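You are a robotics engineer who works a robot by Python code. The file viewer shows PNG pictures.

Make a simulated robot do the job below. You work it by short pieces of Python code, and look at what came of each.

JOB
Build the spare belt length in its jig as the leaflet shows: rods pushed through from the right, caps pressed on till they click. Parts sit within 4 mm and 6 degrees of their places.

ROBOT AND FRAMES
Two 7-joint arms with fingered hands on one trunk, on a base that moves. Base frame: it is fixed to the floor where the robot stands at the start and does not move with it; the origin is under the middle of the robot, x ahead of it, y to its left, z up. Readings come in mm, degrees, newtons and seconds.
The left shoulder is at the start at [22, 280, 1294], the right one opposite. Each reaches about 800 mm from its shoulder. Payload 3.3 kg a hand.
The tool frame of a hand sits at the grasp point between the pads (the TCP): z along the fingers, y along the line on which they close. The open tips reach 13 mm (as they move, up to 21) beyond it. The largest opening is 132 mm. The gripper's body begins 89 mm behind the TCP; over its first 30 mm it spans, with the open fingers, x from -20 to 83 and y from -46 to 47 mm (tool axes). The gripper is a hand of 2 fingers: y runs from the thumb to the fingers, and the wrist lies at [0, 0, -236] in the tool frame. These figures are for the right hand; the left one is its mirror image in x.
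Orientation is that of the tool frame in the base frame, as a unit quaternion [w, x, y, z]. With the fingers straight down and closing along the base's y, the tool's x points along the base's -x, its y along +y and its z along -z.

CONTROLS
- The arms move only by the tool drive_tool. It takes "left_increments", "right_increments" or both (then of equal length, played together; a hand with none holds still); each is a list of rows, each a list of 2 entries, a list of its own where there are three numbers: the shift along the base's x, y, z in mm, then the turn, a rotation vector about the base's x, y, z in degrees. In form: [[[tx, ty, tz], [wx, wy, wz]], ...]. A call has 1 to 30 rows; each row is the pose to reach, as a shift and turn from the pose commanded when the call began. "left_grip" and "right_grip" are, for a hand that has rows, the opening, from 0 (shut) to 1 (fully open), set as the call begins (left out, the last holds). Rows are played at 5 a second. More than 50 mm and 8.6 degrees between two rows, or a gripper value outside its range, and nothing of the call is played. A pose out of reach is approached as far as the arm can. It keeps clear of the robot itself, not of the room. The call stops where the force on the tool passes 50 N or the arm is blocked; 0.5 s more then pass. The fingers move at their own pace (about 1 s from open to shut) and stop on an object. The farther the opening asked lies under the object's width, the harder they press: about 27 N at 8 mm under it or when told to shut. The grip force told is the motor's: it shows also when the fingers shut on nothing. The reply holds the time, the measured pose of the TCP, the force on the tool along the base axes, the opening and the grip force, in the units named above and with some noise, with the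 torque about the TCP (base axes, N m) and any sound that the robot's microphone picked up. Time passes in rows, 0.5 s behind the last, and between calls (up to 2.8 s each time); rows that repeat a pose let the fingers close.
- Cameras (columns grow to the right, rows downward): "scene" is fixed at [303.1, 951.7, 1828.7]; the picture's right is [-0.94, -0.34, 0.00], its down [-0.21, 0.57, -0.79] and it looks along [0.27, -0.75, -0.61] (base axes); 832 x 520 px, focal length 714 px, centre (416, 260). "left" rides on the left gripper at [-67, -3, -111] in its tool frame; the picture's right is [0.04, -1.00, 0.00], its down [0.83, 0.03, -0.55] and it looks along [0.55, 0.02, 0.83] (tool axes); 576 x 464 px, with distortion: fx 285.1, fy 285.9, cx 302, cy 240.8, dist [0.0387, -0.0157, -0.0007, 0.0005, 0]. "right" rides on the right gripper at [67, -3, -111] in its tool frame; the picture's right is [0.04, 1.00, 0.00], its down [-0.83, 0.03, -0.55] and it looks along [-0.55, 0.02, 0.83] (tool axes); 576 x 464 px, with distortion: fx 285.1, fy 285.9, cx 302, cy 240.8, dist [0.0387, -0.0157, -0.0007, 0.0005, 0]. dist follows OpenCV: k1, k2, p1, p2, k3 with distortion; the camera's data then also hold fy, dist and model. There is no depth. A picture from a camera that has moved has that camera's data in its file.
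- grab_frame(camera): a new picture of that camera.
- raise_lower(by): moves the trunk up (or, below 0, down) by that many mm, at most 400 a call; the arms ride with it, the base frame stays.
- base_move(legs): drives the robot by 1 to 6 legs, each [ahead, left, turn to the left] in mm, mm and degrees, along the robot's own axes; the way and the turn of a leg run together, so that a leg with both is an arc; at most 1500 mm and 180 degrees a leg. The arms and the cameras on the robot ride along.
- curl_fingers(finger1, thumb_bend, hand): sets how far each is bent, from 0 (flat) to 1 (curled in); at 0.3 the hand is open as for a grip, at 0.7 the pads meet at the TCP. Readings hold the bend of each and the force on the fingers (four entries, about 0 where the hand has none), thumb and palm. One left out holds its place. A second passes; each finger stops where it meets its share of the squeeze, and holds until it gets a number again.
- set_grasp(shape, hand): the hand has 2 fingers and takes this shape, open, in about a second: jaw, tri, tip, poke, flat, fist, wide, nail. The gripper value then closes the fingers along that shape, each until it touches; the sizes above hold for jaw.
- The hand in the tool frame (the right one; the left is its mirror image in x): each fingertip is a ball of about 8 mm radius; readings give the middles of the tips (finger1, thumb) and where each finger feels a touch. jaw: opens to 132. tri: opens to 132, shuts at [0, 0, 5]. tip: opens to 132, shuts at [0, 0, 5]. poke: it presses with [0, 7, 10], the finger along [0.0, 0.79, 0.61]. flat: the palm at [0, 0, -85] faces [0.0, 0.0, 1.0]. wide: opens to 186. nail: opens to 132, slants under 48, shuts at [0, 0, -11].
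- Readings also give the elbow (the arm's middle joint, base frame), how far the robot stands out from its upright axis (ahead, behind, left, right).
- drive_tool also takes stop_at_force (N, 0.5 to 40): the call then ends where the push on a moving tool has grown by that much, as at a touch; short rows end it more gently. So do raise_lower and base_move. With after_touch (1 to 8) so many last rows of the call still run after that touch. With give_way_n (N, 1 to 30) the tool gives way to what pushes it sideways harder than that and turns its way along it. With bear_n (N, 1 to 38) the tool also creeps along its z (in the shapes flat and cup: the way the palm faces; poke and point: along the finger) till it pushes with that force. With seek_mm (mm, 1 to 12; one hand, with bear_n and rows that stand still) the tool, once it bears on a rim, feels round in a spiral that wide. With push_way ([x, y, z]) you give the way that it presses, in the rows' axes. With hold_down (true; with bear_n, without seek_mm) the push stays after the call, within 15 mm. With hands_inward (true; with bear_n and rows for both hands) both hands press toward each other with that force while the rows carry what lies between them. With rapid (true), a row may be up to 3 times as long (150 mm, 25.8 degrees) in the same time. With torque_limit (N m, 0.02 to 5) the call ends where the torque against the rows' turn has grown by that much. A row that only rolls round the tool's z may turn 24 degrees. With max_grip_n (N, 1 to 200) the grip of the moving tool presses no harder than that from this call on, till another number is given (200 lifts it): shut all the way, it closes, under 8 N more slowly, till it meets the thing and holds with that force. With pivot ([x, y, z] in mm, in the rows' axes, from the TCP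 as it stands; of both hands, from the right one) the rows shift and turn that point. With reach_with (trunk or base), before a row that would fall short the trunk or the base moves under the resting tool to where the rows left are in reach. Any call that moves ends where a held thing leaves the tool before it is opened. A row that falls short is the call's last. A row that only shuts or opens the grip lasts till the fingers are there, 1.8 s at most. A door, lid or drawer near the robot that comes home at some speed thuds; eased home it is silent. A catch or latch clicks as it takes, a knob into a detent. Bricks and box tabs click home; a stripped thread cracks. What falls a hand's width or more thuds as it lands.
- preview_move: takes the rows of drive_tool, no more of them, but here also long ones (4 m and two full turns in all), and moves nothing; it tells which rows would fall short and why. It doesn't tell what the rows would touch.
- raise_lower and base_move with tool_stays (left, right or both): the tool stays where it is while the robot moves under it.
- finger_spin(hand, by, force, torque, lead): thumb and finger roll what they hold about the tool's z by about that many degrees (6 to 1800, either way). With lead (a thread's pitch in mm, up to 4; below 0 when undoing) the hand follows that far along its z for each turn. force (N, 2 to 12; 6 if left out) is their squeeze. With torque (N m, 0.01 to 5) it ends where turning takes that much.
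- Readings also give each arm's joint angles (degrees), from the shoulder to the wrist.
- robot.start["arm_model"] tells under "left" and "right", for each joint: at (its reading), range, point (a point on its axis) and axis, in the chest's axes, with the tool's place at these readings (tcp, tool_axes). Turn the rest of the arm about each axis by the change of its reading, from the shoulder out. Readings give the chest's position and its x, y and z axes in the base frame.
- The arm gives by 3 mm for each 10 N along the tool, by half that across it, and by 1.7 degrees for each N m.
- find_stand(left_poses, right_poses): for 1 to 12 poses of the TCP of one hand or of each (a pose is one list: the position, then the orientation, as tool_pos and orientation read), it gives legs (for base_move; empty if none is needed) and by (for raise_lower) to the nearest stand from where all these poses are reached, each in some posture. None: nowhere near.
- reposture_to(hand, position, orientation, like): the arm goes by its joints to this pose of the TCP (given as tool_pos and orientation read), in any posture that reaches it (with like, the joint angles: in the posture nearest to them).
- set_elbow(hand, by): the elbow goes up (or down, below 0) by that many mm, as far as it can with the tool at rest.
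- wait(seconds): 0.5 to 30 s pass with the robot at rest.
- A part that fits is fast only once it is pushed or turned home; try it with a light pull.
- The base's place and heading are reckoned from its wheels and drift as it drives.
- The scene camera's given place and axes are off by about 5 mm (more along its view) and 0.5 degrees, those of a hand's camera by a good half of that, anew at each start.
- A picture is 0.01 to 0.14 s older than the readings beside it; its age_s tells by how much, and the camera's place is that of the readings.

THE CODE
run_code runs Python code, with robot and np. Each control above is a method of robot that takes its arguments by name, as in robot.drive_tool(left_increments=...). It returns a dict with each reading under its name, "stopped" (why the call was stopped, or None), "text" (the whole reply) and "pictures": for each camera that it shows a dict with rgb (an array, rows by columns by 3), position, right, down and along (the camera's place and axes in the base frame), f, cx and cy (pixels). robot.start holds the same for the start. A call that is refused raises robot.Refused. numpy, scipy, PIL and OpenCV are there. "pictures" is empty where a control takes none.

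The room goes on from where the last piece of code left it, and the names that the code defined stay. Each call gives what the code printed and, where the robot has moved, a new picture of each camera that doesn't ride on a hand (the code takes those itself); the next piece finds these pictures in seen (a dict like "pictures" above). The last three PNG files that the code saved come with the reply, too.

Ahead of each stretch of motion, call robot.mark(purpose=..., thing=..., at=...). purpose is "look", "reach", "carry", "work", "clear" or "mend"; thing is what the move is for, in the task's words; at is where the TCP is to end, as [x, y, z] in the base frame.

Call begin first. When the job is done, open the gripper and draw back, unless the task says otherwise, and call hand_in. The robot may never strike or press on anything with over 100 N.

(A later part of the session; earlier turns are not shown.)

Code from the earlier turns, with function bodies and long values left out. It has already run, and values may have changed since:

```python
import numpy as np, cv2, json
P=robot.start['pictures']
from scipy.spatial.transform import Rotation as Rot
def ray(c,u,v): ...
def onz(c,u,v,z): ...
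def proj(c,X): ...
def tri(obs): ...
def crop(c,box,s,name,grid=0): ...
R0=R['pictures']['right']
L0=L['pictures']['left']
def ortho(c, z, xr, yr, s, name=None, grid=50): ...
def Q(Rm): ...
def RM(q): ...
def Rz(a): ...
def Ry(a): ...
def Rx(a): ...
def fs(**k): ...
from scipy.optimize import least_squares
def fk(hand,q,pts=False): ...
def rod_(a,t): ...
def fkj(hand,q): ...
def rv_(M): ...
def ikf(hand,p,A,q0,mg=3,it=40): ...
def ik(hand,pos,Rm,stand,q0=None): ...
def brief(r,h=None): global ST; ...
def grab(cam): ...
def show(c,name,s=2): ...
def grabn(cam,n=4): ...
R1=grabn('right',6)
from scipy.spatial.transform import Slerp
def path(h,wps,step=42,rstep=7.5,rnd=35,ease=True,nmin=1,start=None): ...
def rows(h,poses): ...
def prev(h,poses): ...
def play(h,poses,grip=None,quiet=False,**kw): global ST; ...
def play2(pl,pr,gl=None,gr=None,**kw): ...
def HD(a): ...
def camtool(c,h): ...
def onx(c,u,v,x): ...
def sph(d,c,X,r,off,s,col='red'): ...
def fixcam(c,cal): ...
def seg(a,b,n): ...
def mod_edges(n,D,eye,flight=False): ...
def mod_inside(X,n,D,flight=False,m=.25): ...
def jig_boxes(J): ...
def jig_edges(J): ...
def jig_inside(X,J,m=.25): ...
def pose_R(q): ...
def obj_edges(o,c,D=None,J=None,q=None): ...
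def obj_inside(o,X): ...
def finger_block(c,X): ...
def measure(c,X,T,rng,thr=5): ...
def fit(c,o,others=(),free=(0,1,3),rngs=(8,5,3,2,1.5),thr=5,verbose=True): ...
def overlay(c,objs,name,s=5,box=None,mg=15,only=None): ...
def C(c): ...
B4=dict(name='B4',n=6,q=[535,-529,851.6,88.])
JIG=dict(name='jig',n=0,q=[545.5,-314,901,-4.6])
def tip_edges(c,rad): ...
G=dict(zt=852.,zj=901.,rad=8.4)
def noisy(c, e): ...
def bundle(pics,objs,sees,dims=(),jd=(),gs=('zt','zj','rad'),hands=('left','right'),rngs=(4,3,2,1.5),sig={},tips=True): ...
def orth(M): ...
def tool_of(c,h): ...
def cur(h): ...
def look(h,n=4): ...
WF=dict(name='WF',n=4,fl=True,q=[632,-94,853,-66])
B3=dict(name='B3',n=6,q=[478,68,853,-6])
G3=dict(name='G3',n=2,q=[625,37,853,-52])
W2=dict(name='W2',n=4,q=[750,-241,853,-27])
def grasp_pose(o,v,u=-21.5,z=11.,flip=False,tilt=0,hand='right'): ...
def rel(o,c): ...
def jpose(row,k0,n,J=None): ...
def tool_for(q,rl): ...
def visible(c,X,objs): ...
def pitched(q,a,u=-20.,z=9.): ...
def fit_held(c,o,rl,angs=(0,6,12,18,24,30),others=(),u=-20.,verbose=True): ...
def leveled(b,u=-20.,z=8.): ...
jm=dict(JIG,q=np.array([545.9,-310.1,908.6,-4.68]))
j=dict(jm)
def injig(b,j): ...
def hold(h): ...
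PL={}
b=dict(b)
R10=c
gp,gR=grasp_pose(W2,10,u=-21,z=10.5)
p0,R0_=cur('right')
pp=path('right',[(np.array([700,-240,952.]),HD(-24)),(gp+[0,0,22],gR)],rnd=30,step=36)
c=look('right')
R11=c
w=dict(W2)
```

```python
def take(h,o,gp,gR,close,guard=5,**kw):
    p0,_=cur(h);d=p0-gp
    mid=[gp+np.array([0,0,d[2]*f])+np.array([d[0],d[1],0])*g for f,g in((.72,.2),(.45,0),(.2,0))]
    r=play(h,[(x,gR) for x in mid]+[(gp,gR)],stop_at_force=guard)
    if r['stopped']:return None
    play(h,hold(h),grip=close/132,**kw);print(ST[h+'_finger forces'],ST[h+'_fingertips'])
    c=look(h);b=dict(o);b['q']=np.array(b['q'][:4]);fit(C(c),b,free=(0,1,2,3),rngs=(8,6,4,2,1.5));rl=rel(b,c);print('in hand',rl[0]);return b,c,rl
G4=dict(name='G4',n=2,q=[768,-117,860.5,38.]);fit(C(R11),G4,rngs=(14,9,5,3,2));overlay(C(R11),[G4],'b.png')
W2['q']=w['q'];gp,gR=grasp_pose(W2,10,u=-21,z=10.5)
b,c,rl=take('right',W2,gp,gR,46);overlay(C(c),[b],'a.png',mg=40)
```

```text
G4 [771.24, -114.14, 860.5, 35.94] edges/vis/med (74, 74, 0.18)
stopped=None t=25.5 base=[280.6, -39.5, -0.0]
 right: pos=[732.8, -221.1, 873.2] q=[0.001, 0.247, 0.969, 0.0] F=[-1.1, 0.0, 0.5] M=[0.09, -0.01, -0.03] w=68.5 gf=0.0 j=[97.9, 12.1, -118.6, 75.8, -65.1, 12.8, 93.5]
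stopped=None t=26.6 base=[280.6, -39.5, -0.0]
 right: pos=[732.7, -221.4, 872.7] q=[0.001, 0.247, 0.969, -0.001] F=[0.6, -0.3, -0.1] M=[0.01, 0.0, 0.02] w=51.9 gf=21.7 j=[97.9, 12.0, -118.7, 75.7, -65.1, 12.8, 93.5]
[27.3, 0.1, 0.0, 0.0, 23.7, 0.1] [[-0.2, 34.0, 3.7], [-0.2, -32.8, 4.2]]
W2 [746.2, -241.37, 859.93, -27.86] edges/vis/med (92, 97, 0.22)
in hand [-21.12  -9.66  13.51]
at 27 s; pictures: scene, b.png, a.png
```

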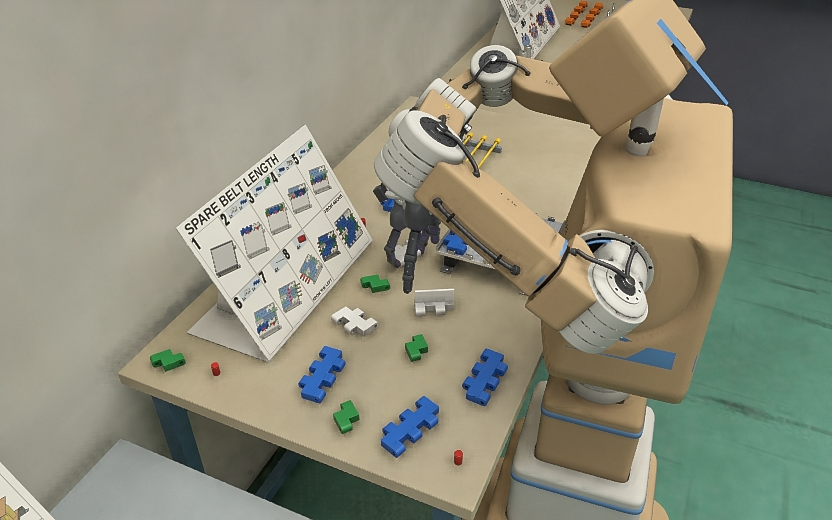

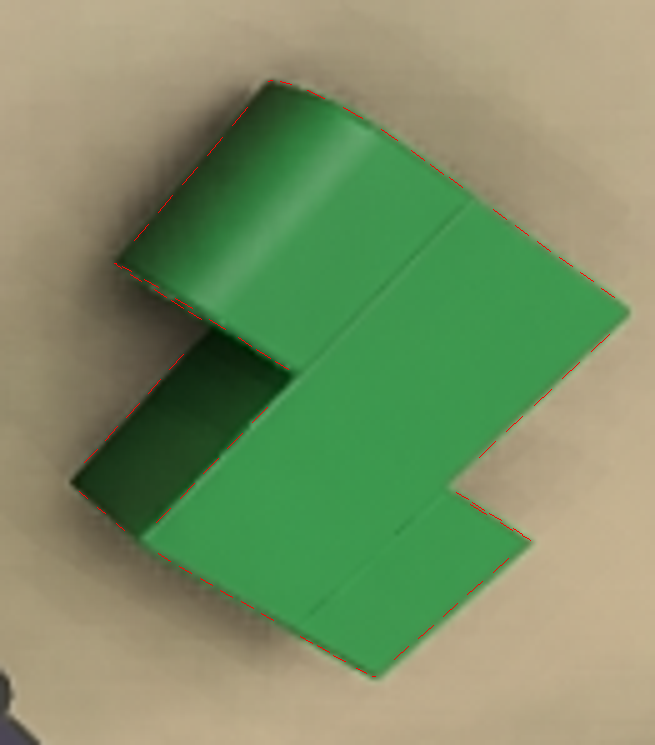

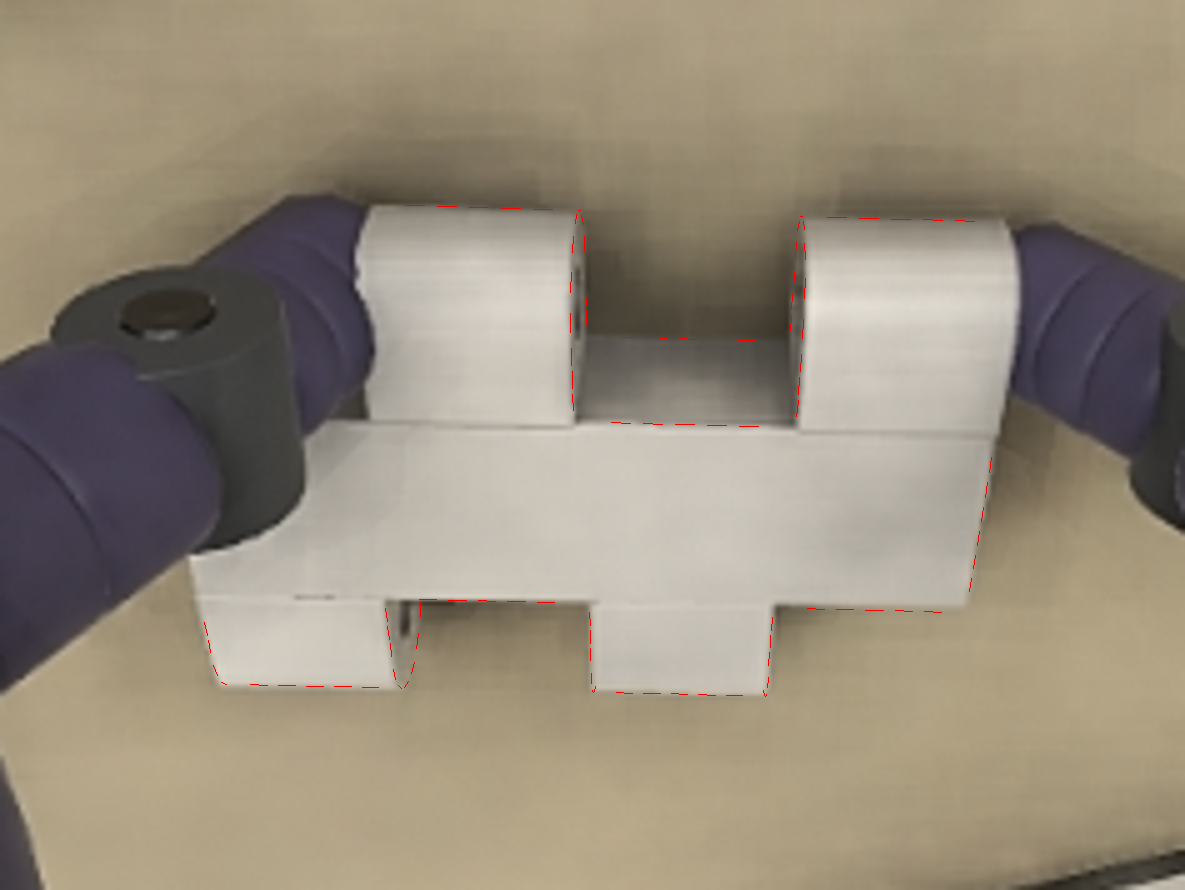

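```python
def placed(j):
    out=[]
    for k,v in PL.items():
        q=j['q'];p=np.array(q[:3])+Rz(q[3])@[v['uv'][0],v['uv'][1],0]
        out.append(dict(name=k,n=v['n'],fl=v.get('fl',False),q=np.r_[p,q[3]+v['uv'][2]]))
    return out
def fit_set(c,j,held=(),free=(0,1,2,3),rngs=(6,4,2,1.5),verbose=True,wj=1.):
    """jig and placed modules as one rigid body"""
    free=list(free);j=dict(j);j['q']=np.array(j['q'],float)
    for rng in rngs:
        os_=[j]+placed(j);M=[]
        for o in os_:
            X,T=obj_edges(o,c);vis=visible(c,X,os_+list(held));m,nr,ok,w=measure(c,X,T,rng);ok&=vis
            Xl=(X-j['q'][:3])@Rz(j['q'][3]);M.append((Xl[ok],m[ok],nr[ok],w[ok]*(wj if o['n']==0 else 1),vis.sum()))
        Xl,m,nr,w=[np.concatenate([a[i] for a in M]) for i in range(4)]
        def f(x):
            q=j['q'].copy();q[free]=x;return ((proj(c,Xl@Rz(q[3]).T+q[:3])-m)*nr).sum(1)*w
        s=least_squares(f,j['q'][free],loss='cauchy',f_scale=max(rng/4,.35));j['q'][free]=s.x
    j['fit']=([(len(a[0]),int(a[4])) for a in M],round(float(np.median(abs(s.fun))),2))
    if verbose:print('set',np.round(j['q'],2).tolist(),j['fit'])
    return j
JIG['q']=np.array([546.8,-310.7,909.3,-4.65])
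tq=jpose(1,6,4);tp,tR=tool_for(tq,rl);p0,R0_=cur('right')
pp=path('right',[(p0+[0,0,75],R0_),(np.array([660,-310,968.]),HD(-13)),(tp+[-2,0,30],tR)],rnd=40,step=40)
print([np.round(x[0]) for x in pp]);t=prev('right',pp);print(t)
if 'every row' in t:
    robot.mark(purpose='carry',thing='white belt module to the far row',at=tp.tolist())
    play('right',pp);print(ST['right_finger forces'])
    c=look('right');b=fit_held(c,W2,rl);j=fit_set(C(c),JIG,[b]);print(injig(b,j));overlay(C(c),[b,j]+placed(j),'a.png',box=(0,0,576,400))
```

```text
[array([ 732., -223.,  894.]), array([ 730., -226.,  931.]), array([ 712., -247.,  953.]), array([ 689., -275.,  960.]), array([ 665., -303.,  964.]), array([ 639., -329.,  962.]), array([ 612., -354.,  956.]), array([ 600., -365.,  953.])]
every row is in reach
right fingertips at the last pose, as now bent (base frame): [[604.0, -330.0, 949.0], [598.0, -396.0, 949.0]]
stopped=None t=28.7 base=[280.6, -39.4, -0.0]
 right: pos=[598.7, -363.4, 953.5] q=[0.001, 0.046, 0.999, -0.001] F=[0.5, 0.2, -0.5] M=[0.01, 0.03, 0.02] w=51.9 gf=19.9 j=[117.8, 50.5, -119.9, 126.8, -73.4, 7.8, 78.4]
[24.4, 0.0, 0.0, 0.0, 21.4, 0.1]
held [618.5, -375.59, 940.0, -4.51, -1.33, 2.82] (93, 96, 0.21)
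set [546.02, -310.88, 909.31, -4.67] ([(56, 56), (104, 104)], 0.23)
[ 77.51 -58.6   30.69   0.16  -1.33   2.82]
at 29 s; pictures: scene, a.png
```

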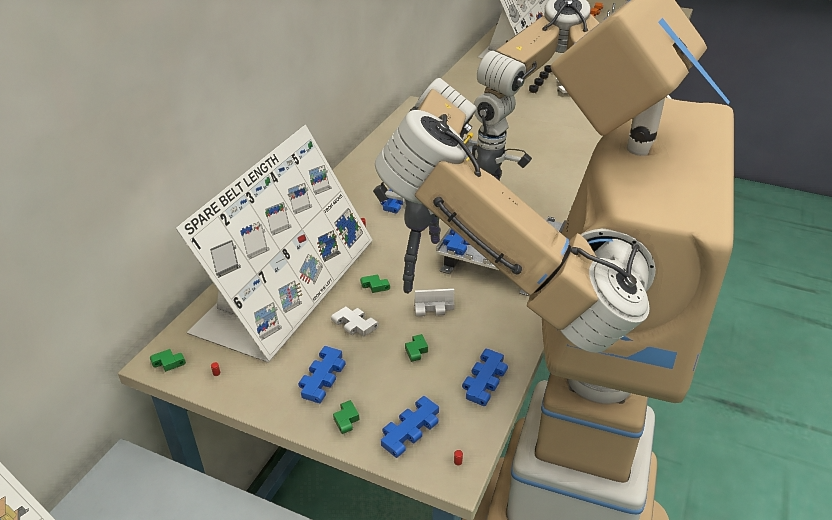

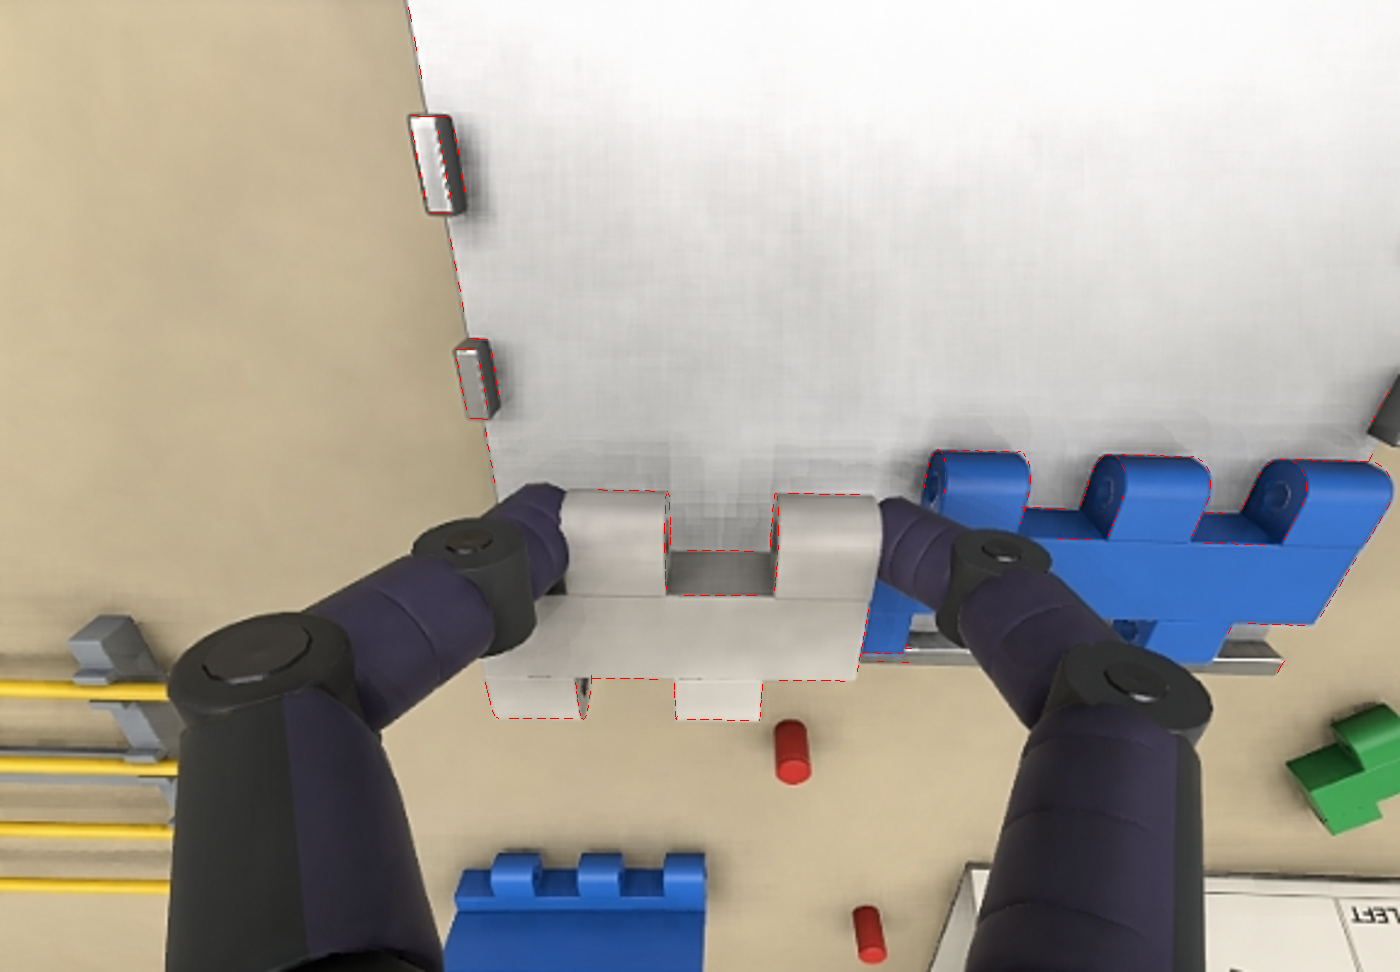

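```python
def tgt(j,u,v,dyaw=0.,z=0.):
    q=j['q'];return np.r_[np.array(q[:3])+Rz(q[3])@[u,v,z],q[3]+dyaw]
def lower(h,b,c,j,u,v,zs,guard=4,lev=True):
    bb=leveled(b) if lev else b
    tp,tR=tool_for(tgt(j,u,v),rel(bb,c));p0,_=cur(h);print('step',tp-p0)
    return play(h,[(tp+[0,0,z],tR) for z in zs],stop_at_force=guard)
def check(h,o,rl,j,name='a.png',box=(0,60,576,400),angs=(0,6,12,18)):
    c=look(h);b=fit_held(c,o,rl,angs=angs,others=placed(j));j=fit_set(C(c),j,[b]);print('in jig',injig(leveled(b),j),'pitch',round(b['q'][5],1))
    overlay(C(c),[b,j]+placed(j),name,box=box);return b,c,j,rel(b,c)
r=lower('right',b,c,j,79.8,-59.8,(24,18,13,8,4,1,-.5))
b,c,j,rl=check('right',W2,rel(b,c),j)
```

```text
step [  1.77  -1.62 -31.44]
stopped=stopped in row 6 (right hand): the force on the tool changed by as much as was asked; the commanded pose now lies on the row's line, as far along as the tool got t=30.6 base=[280.6, -39.4, -0.0]
 right: pos=[602.4, -368.0, 929.7] q=[0.003, 0.047, 0.999, 0.01] F=[0.2, 0.1, 0.8] M=[-0.06, -0.01, 0.02] w=51.1 gf=19.5 j=[113.5, 52.0, -120.8, 124.8, -70.8, 4.0, 75.1]
held [622.27, -378.43, 919.08, -5.01, 0.17, -7.93] (94, 99, 0.2)
set [546.51, -310.35, 908.81, -4.6] ([(62, 62), (89, 90)], 0.38)
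in jig [ 80.07 -61.76   7.44  -0.41   0.17   0.  ] pitch -7.9
at 31 s; pictures: scene, a.png
```

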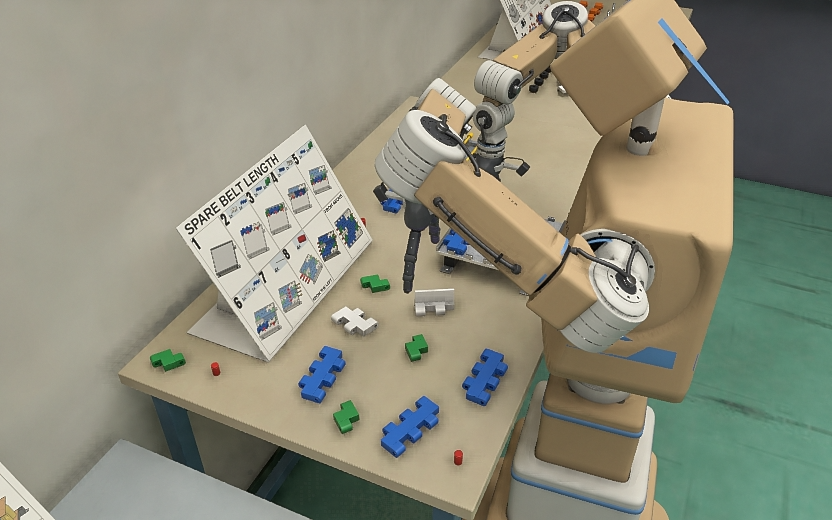

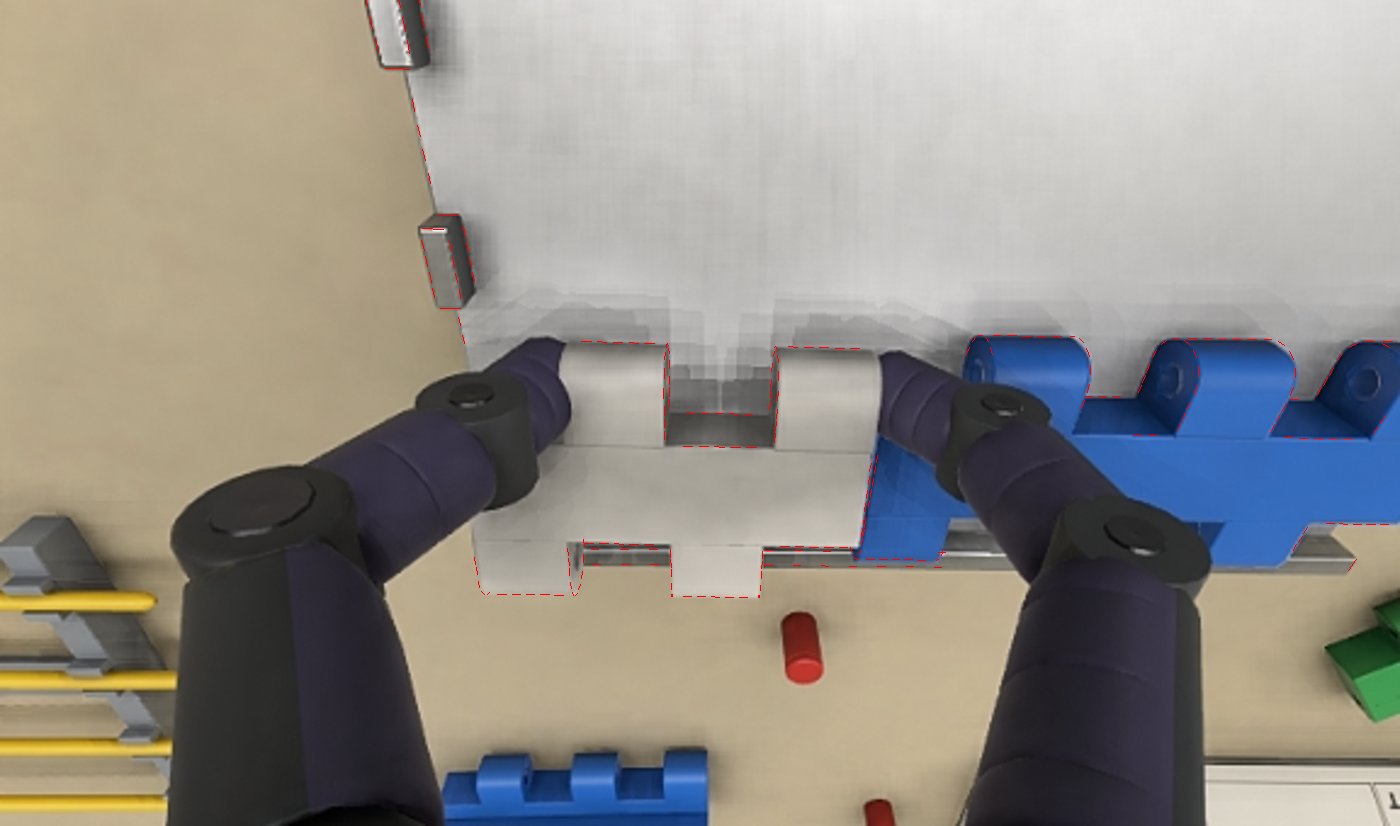

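```python
robot.mark(purpose='mend',thing='white belt module caught on the side tab',at=(cur('right')[0]+[0,2,-7]).tolist())
p0,R0_=cur('right')
tp,tR=tool_for(tgt(j,79.8,-59.6),rel(b,c));print(tp-p0)
sl=Slerp([0,1],Rot.from_matrix([R0_,tR]))
tp0,_=tool_for(tgt(j,79.8,-59.6),rel(leveled(b),c))
r=play('right',[(np.r_[tp0[:2],p0[2]+.6],R0_),(np.r_[(tp0[:2]+tp[:2])/2,p0[2]+.3],sl(.5).as_matrix()),(np.r_[tp[:2],p0[2]-1.5],tR)],stop_at_force=4)
b,c,j,rl=check('right',W2,rl,j,angs=(0,-5,5))
```

```text
[ 0.5   2.02 -7.44]
stopped=None t=31.7 base=[280.6, -39.5, -0.0]
 right: pos=[603.2, -365.2, 927.6] q=[-0.067, 0.045, 0.997, 0.013] F=[-0.3, 0.3, 0.5] M=[-0.01, -0.01, 0.03] w=51.1 gf=17.6 j=[111.5, 47.4, -120.8, 114.6, -72.1, 13.7, 69.4]
held [621.86, -376.19, 913.15, -4.94, 0.68, 3.19] (97, 98, 0.21)
set [546.65, -311.24, 909.36, -4.61] ([(73, 73), (90, 91)], 0.32)
in jig [ 80.66 -58.71   4.89  -0.33   0.68   0.  ] pitch 3.2
at 32 s; pictures: scene, a.png
```

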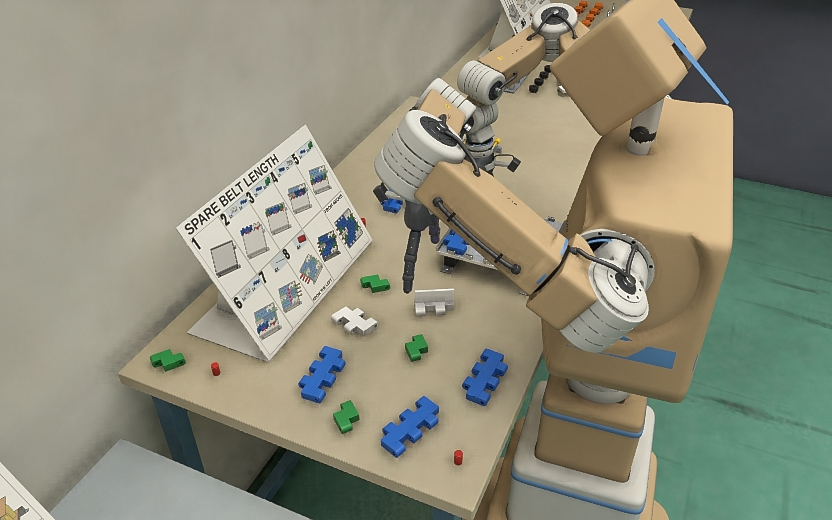

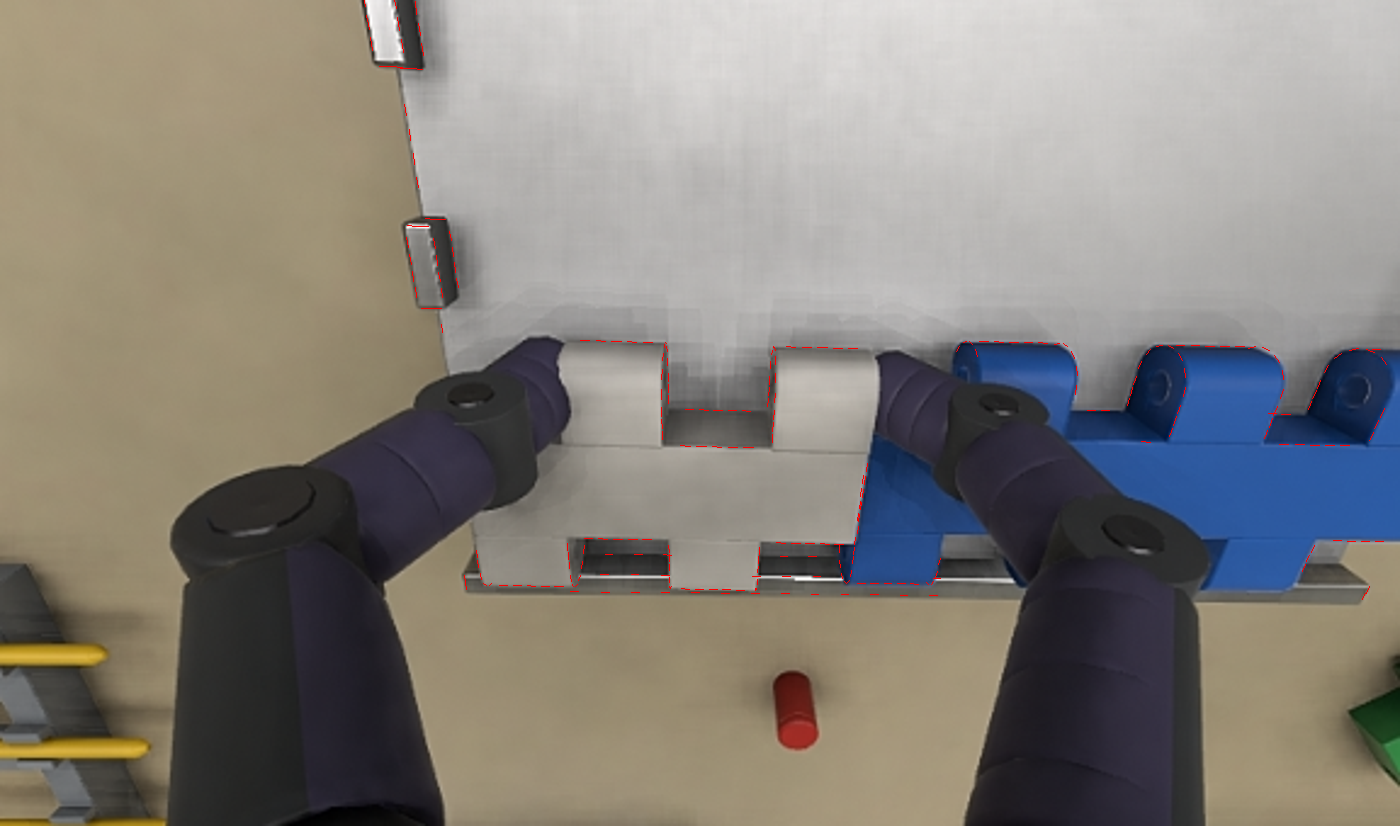

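```python
robot.mark(purpose='carry',thing='white belt module to the far row',at=(cur('right')[0]+[0,-1,-5]).tolist())
r=lower('right',b,c,j,80.4,-59.4,(2,0,-1))
b,c,j,rl=check('right',W2,rl,j,angs=(0,-3,3))
```

```text
step [-0.37 -0.62 -5.01]
stopped=stopped in row 3 (right hand): the force on the tool changed by as much as was asked; the commanded pose now lies on the row's line, as far along as the tool got t=32.9 base=[280.6, -39.4, -0.0]
 right: pos=[601.8, -364.7, 924.7] q=[-0.07, 0.041, 0.997, 0.006] F=[0.1, -0.2, 0.3] M=[0.01, 0.02, 0.03] w=50.9 gf=17.9 j=[110.9, 46.5, -120.9, 114.4, -72.3, 13.3, 69.5]
held [621.93, -375.04, 910.56, -4.42, 0.19, 1.11] (99, 99, 0.17)
set [547.11, -309.83, 909.54, -4.57] ([(70, 70), (84, 85)], 0.34)
in jig [ 79.94 -59.05   1.4    0.15   0.19   0.  ] pitch 1.1
at 33 s; pictures: scene, a.png
```

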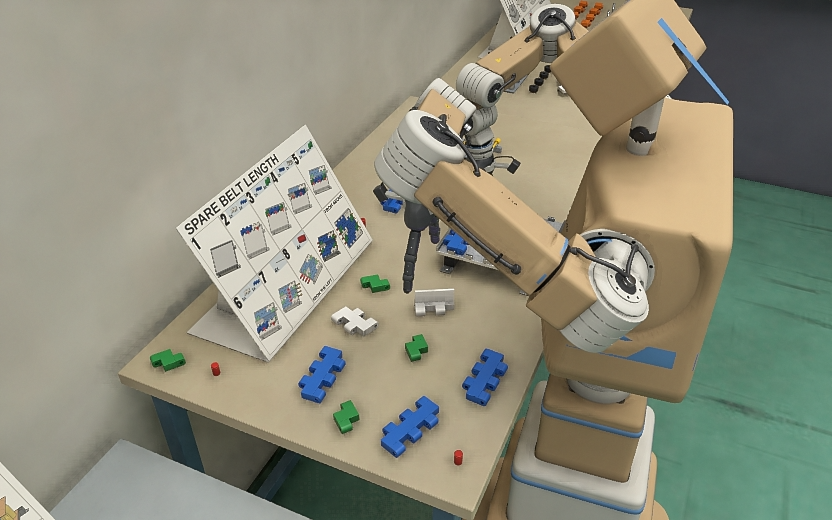

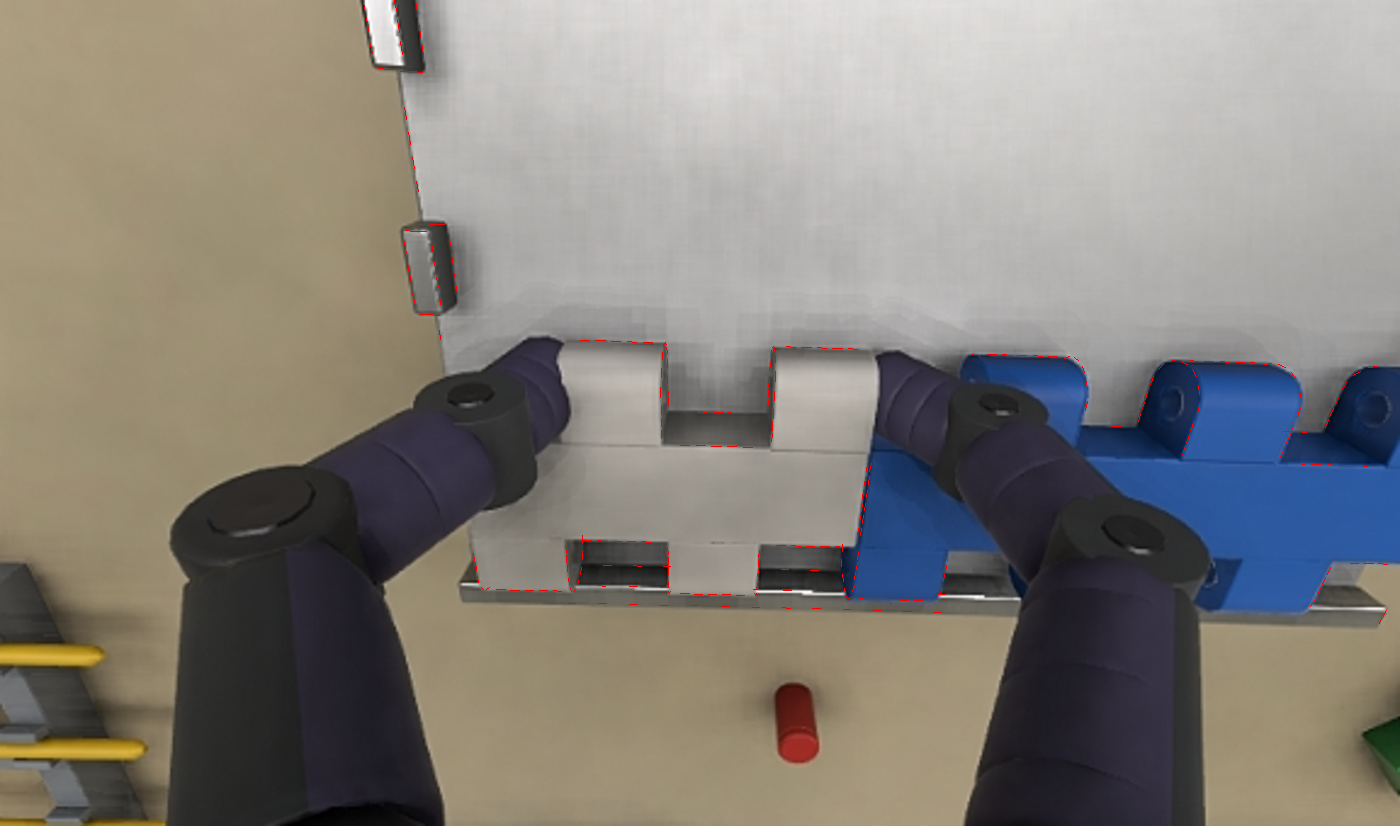

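```python
def refit_placed(c,j,names,held=(),rngs=(5,3,2,1.5),free=(0,1,3)):
    """fit the named placed modules one by one against the jig seen in the same picture"""
    os_=placed(j)
    for o in os_:
        if o['name'] in names:
            fit(c,o,[x for x in os_ if x is not o]+[j]+list(held),free=free,rngs=rngs,verbose=False);d=injig(o,j)
            print(o['name'],'in jig',d,o.get('fit'))
            if o['fit'][0]>25 and o['fit'][0]>.6*o['fit'][1]:PL[o['name']]['uv']=d[[0,1,3]]
def release(h,opening,side=(0,0,0)):
    p0,R0_=cur(h);robot.mark(purpose='clear',thing='belt module',at=(p0+[0,0,30]).tolist())
    play(h,hold(h),grip=opening/132);print(ST[h+'_finger forces'])
    p0,R0_=cur(h);side=np.array(side,float)
    return play(h,[(p0+[0,0,dz]+side,R0_) for dz in (2.5,5.5,10,18,30)])
release('right',62,(0,.4,0))
c=look('right');j=fit_set(C(c),j);PL['W2']=dict(name='W2',n=4,uv=np.array([80,-59.3,0.]));refit_placed(C(c),j,['W2']);overlay(C(c),[j]+placed(j),'a.png',box=(0,60,576,400))
```

```text
stopped=None t=34.6 base=[280.6, -39.5, -0.0]
 right: pos=[603.1, -364.0, 924.0] q=[-0.07, 0.041, 0.997, 0.006] F=[0.3, -3.3, 1.9] M=[0.08, -0.02, 0.02] w=60.0 gf=0.0 j=[110.9, 46.6, -120.9, 114.5, -72.3, 13.3, 69.6]
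[3.8, 0.0, 0.0, 0.0, 0.0, 0.0]
stopped=None t=36.1 base=[280.6, -39.4, -0.0]
 right: pos=[601.5, -363.1, 954.7] q=[-0.07, 0.041, 0.997, 0.006] F=[0.6, -0.3, 0.5] M=[0.01, 0.02, 0.02] w=62.6 gf=0.0 j=[116.8, 46.5, -121.3, 116.0, -74.1, 18.0, 70.5]
set [544.92, -309.78, 909.8, -4.72] ([(96, 98), (121, 133)], 0.46)
W2 in jig [ 80.2  -58.96   0.    -0.15] (115, 117, 0.26)
at 36 s; pictures: scene, a.png
```

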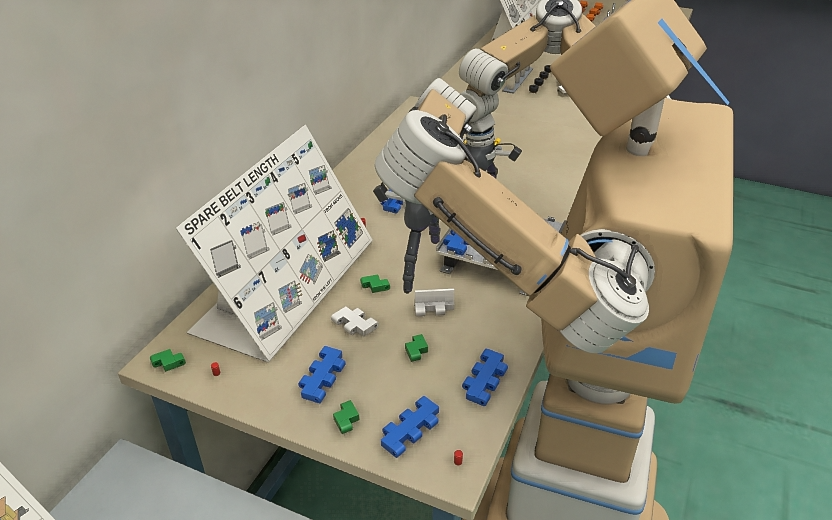

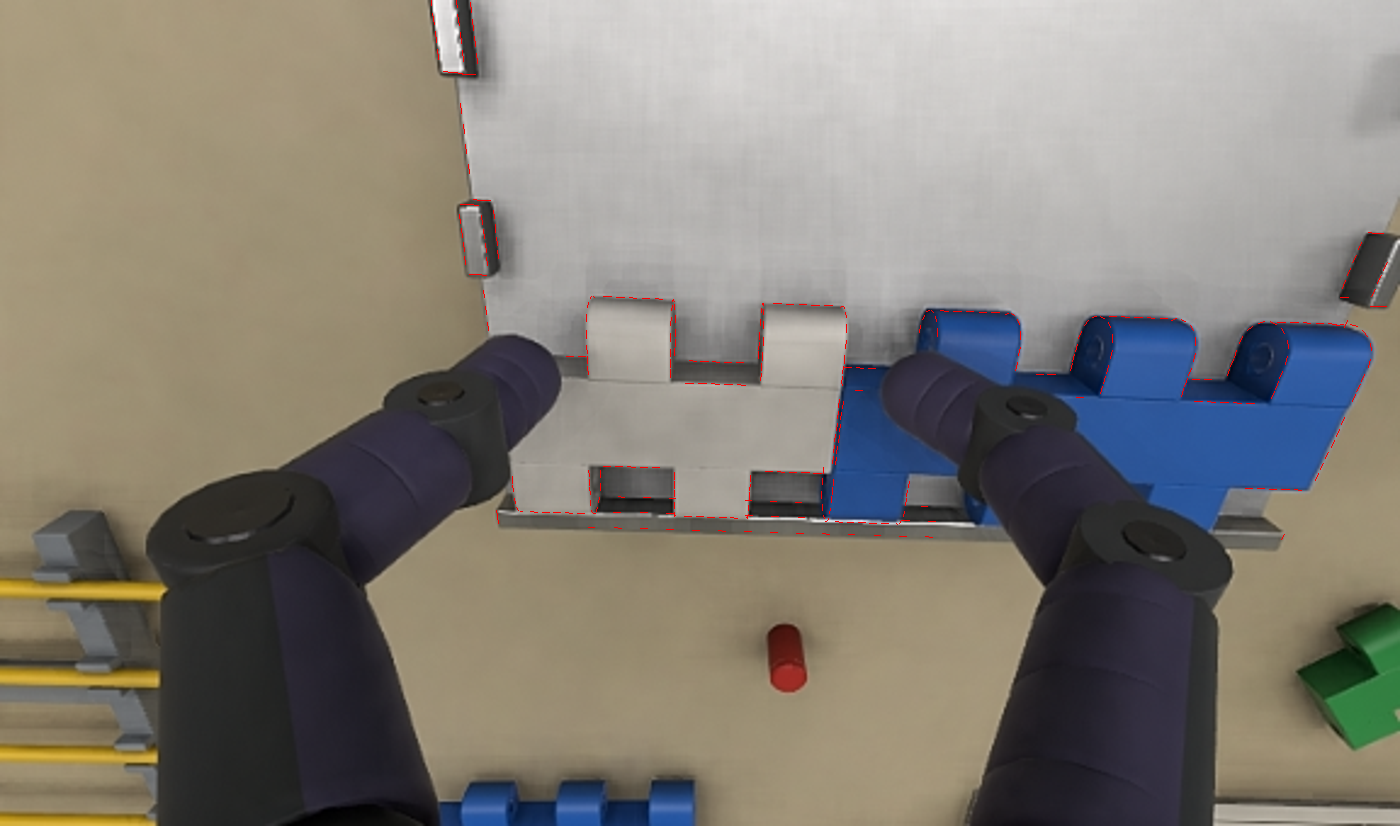

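```python
R12=c
jo=dict(j);fit(C(c),jo,placed(j),free=(0,1,2,3),rngs=(3,2,1.5));refit_placed(C(c),jo,['B4','W2'])
G['zt']=860.;G['zj']=909.4
S0=dict(P['scene']);S0['rgb']=S0['rgb'].copy()
w2=dict(W2,q=np.array([747.5,-239,860,-28.2]));b4=dict(B4,q=np.array([533.3,-521.2,860,87.7]))
for o in (B3,G3,WF,G4):o['q'][2]=860.
JIG['q']=np.array([546.5,-310.6,909.4,-4.65])
known=[w2,b4,B3,G3,WF,G4,JIG]
# coarse start from hand-picked points
pts=[([747.5,-239,876],(405.5,249.5)),([482.3,63.9,876],(485,375.5)),([624.4,35.5,876],(416.5,346)),([771.2,-114.1,876],(374.5,282)),([631.1,-93.7,906],(433.8,289.6))]
def f(x):
    cc=fixcam(S0,x);return np.r_[np.concatenate([proj(cc,X)[0]-uv for X,uv in pts]),x/[5,5,8,.5,.5,.5]]
SC=least_squares(f,np.zeros(6)).x;print(SC)
for rng in (3,2,1.5,1.2):
    cc=fixcam(S0,SC);M=[]
    for o in known:
        X,T=obj_edges(o,cc);vis=visible(cc,X,known);m,nr,ok,w=measure(cc,X,T,rng);ok&=vis;M.append((X[ok],m[ok],nr[ok],w[ok]))
    X,m,nr,w=[np.concatenate([a[i] for a in M]) for i in range(4)]
    s=least_squares(lambda x:np.r_[((proj(fixcam(S0,x),X)-m)*nr).sum(1)*w,.3*x/[5,5,8,.5,.5,.5]],SC,loss='cauchy',f_scale=.4);SC=s.x
print(SC,np.median(abs(s.fun)));SS=fixcam(S0,SC)
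def sfit(name,n,uv,fl=False,z=876):
    p=onz(SS,*uv,z);best=None
    for a in range(-90,90,15):
        o=dict(name=name,n=n,fl=fl,q=[p[0],p[1],860.,a],fit=(0,1,9));fit(SS,o,rngs=(4,3,2,1.2),thr=9,verbose=False)
        sc=o['fit'][0]/o['fit'][1]-o['fit'][2]*.3
        if best is None or sc>best[0]:best=(sc,o)
    print(name,best[1]['q'],best[1]['fit']);return best[1]
G1=sfit('G1',2,(167.5,357));G2=sfit('G2',2,(346.5,414));B1=sfit('B1',6,(321.5,372));B2=sfit('B2',6,(410,424));W1=sfit('W1',4,(354,318));BF=sfit('BF',6,(396,196),True)
overlay(SS,known+[G1,G2,B1,B2,W1,BF],'a.png',box=(130,150,590,480))
```

```text
jig [545.35, -309.75, 909.81, -4.78] edges/vis/med (91, 91, 0.41)
B4 in jig [79.87 40.61  0.   -0.66] (121, 122, 0.22)
W2 in jig [ 79.84 -58.94   0.    -0.09] (115, 117, 0.26)
[ 1.59 -0.92  3.28 -0.1   0.34  0.02]
[ 3.29 -0.54  0.25 -0.18  0.3   0.42] 0.2040864334961841
G1 [1051.52  219.73  860.     48.82] (87, 87, 0.17)
G2 [682.68 233.08 860.   -42.7 ] (77, 85, 0.14)
B1 [764.68 155.47 860.    -1.93] (200, 201, 0.12)
B2 [572.27 214.66 860.   -24.22] (204, 204, 0.11)
W1 [764.47   6.91 860.    64.11] (112, 145, 0.18)
BF [ 846.66 -448.14  860.     -2.9 ] (203, 217, 0.16)
at 36 s; pictures: a.png
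```

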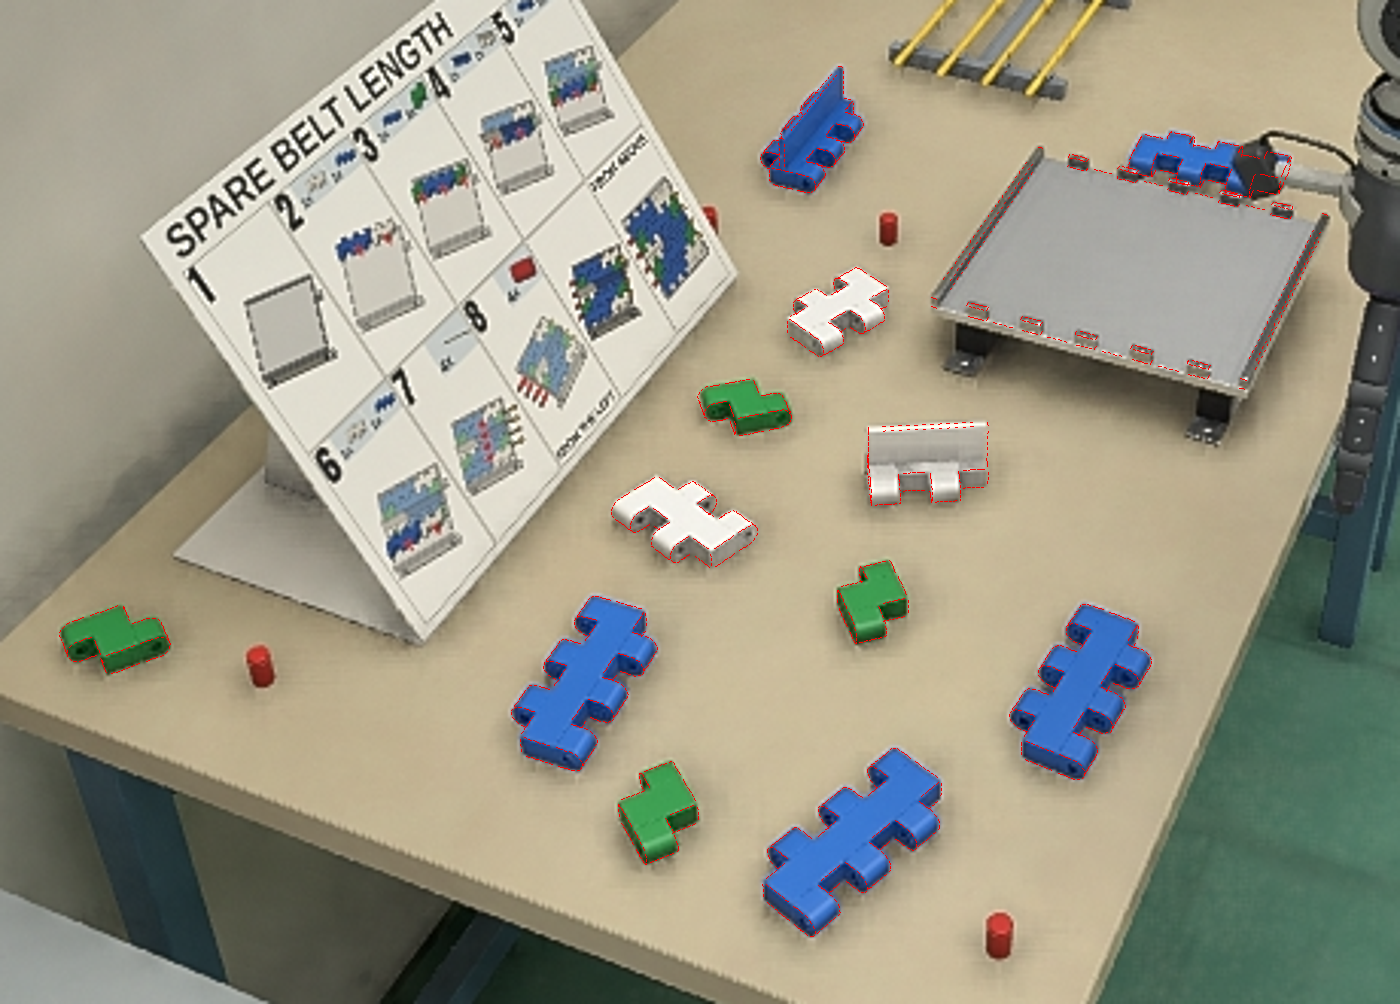

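```python
bl=onz(SS,267.8,360.5,860);br=onz(SS,372,240,860);print('leaflet bottom',bl,br)
e=(br-bl)/np.linalg.norm(br-bl)
def onplane(c,u,v,p,n):
    o,d=ray(c,u,v);return o+d*((p-o)@n)/(d@n)
print('top left',onplane(SS,177,227,bl,e),'top right',onplane(SS,304,125,br,e))
print('foot back',onz(SS,187,332.5,860),'prop',onz(SS,217,308,860))
CAPS=dict(a=onz(SS,458,453,882),b=onz(SS,215,364.5,882),c=onz(SS,421.4,221,882));print(CAPS)
print('caps bottom',onz(SS,458,461.5,860),onz(SS,215.7,372.7,860),onz(SS,421.4,228.5,860))
print('table corners',onz(SS,475,513,860),onz(SS,120,374,860),onz(SS,412,96,860))
for n,uv in dict(l1=(425,118),l2=(460,122),r1=(126,75),r2=(85,67)).items():print(n,onz(C(R0),*uv,0))
print('base front',onz(C(L0),250,112,250),onz(C(L0),380,112,250),onz(C(R0),303,30,250),onz(C(R0),478,20,250))
print('cap d',tri([(C(R11),280.3,393),(C(R10),290.5,388.5),(C(R1),278.7,309)]))
crop(C(R0),(380,0,576,200),5,'a.png',20)
```

```text
leaflet bottom [878.25 153.12 860.  ] [ 838.44 -266.23  860.  ]
top left [1022.96  139.38 1123.25] top right [ 990.62 -280.67 1119.23]
foot back [1064.87  137.98  860.  ] prop [1048.27   55.74  860.  ]
{'a': array([476.88, 252.8 , 882.  ]), 'b': array([951.13, 211.94, 882.  ]), 'c': array([ 745.9 , -345.95,  882.  ])}
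caps bottom [476.17 252.61 860.  ] [953.78 212.41 860.  ] [ 746.15 -346.82  860.  ]
table corners [424.78 333.87 860.  ] [1118.34  273.36  860.  ] [ 1009.92 -1019.59   860.  ]
l1 [474.   263.08   0.  ]
l2 [484.75 408.69   0.  ]
r1 [ 372.99 -900.89    0.  ]
r2 [  354.64 -1043.52     0.  ]
base front [252.46 200.01 250.  ] [ 232.92 -205.65  250.  ] [ 219.44 -243.37  250.  ] [181.52 235.23 250.  ]
cap d (array([ 877.12, -306.06,  880.73]), [2.9, 1.7, 1.4])
at 36 s; pictures: a.png
```

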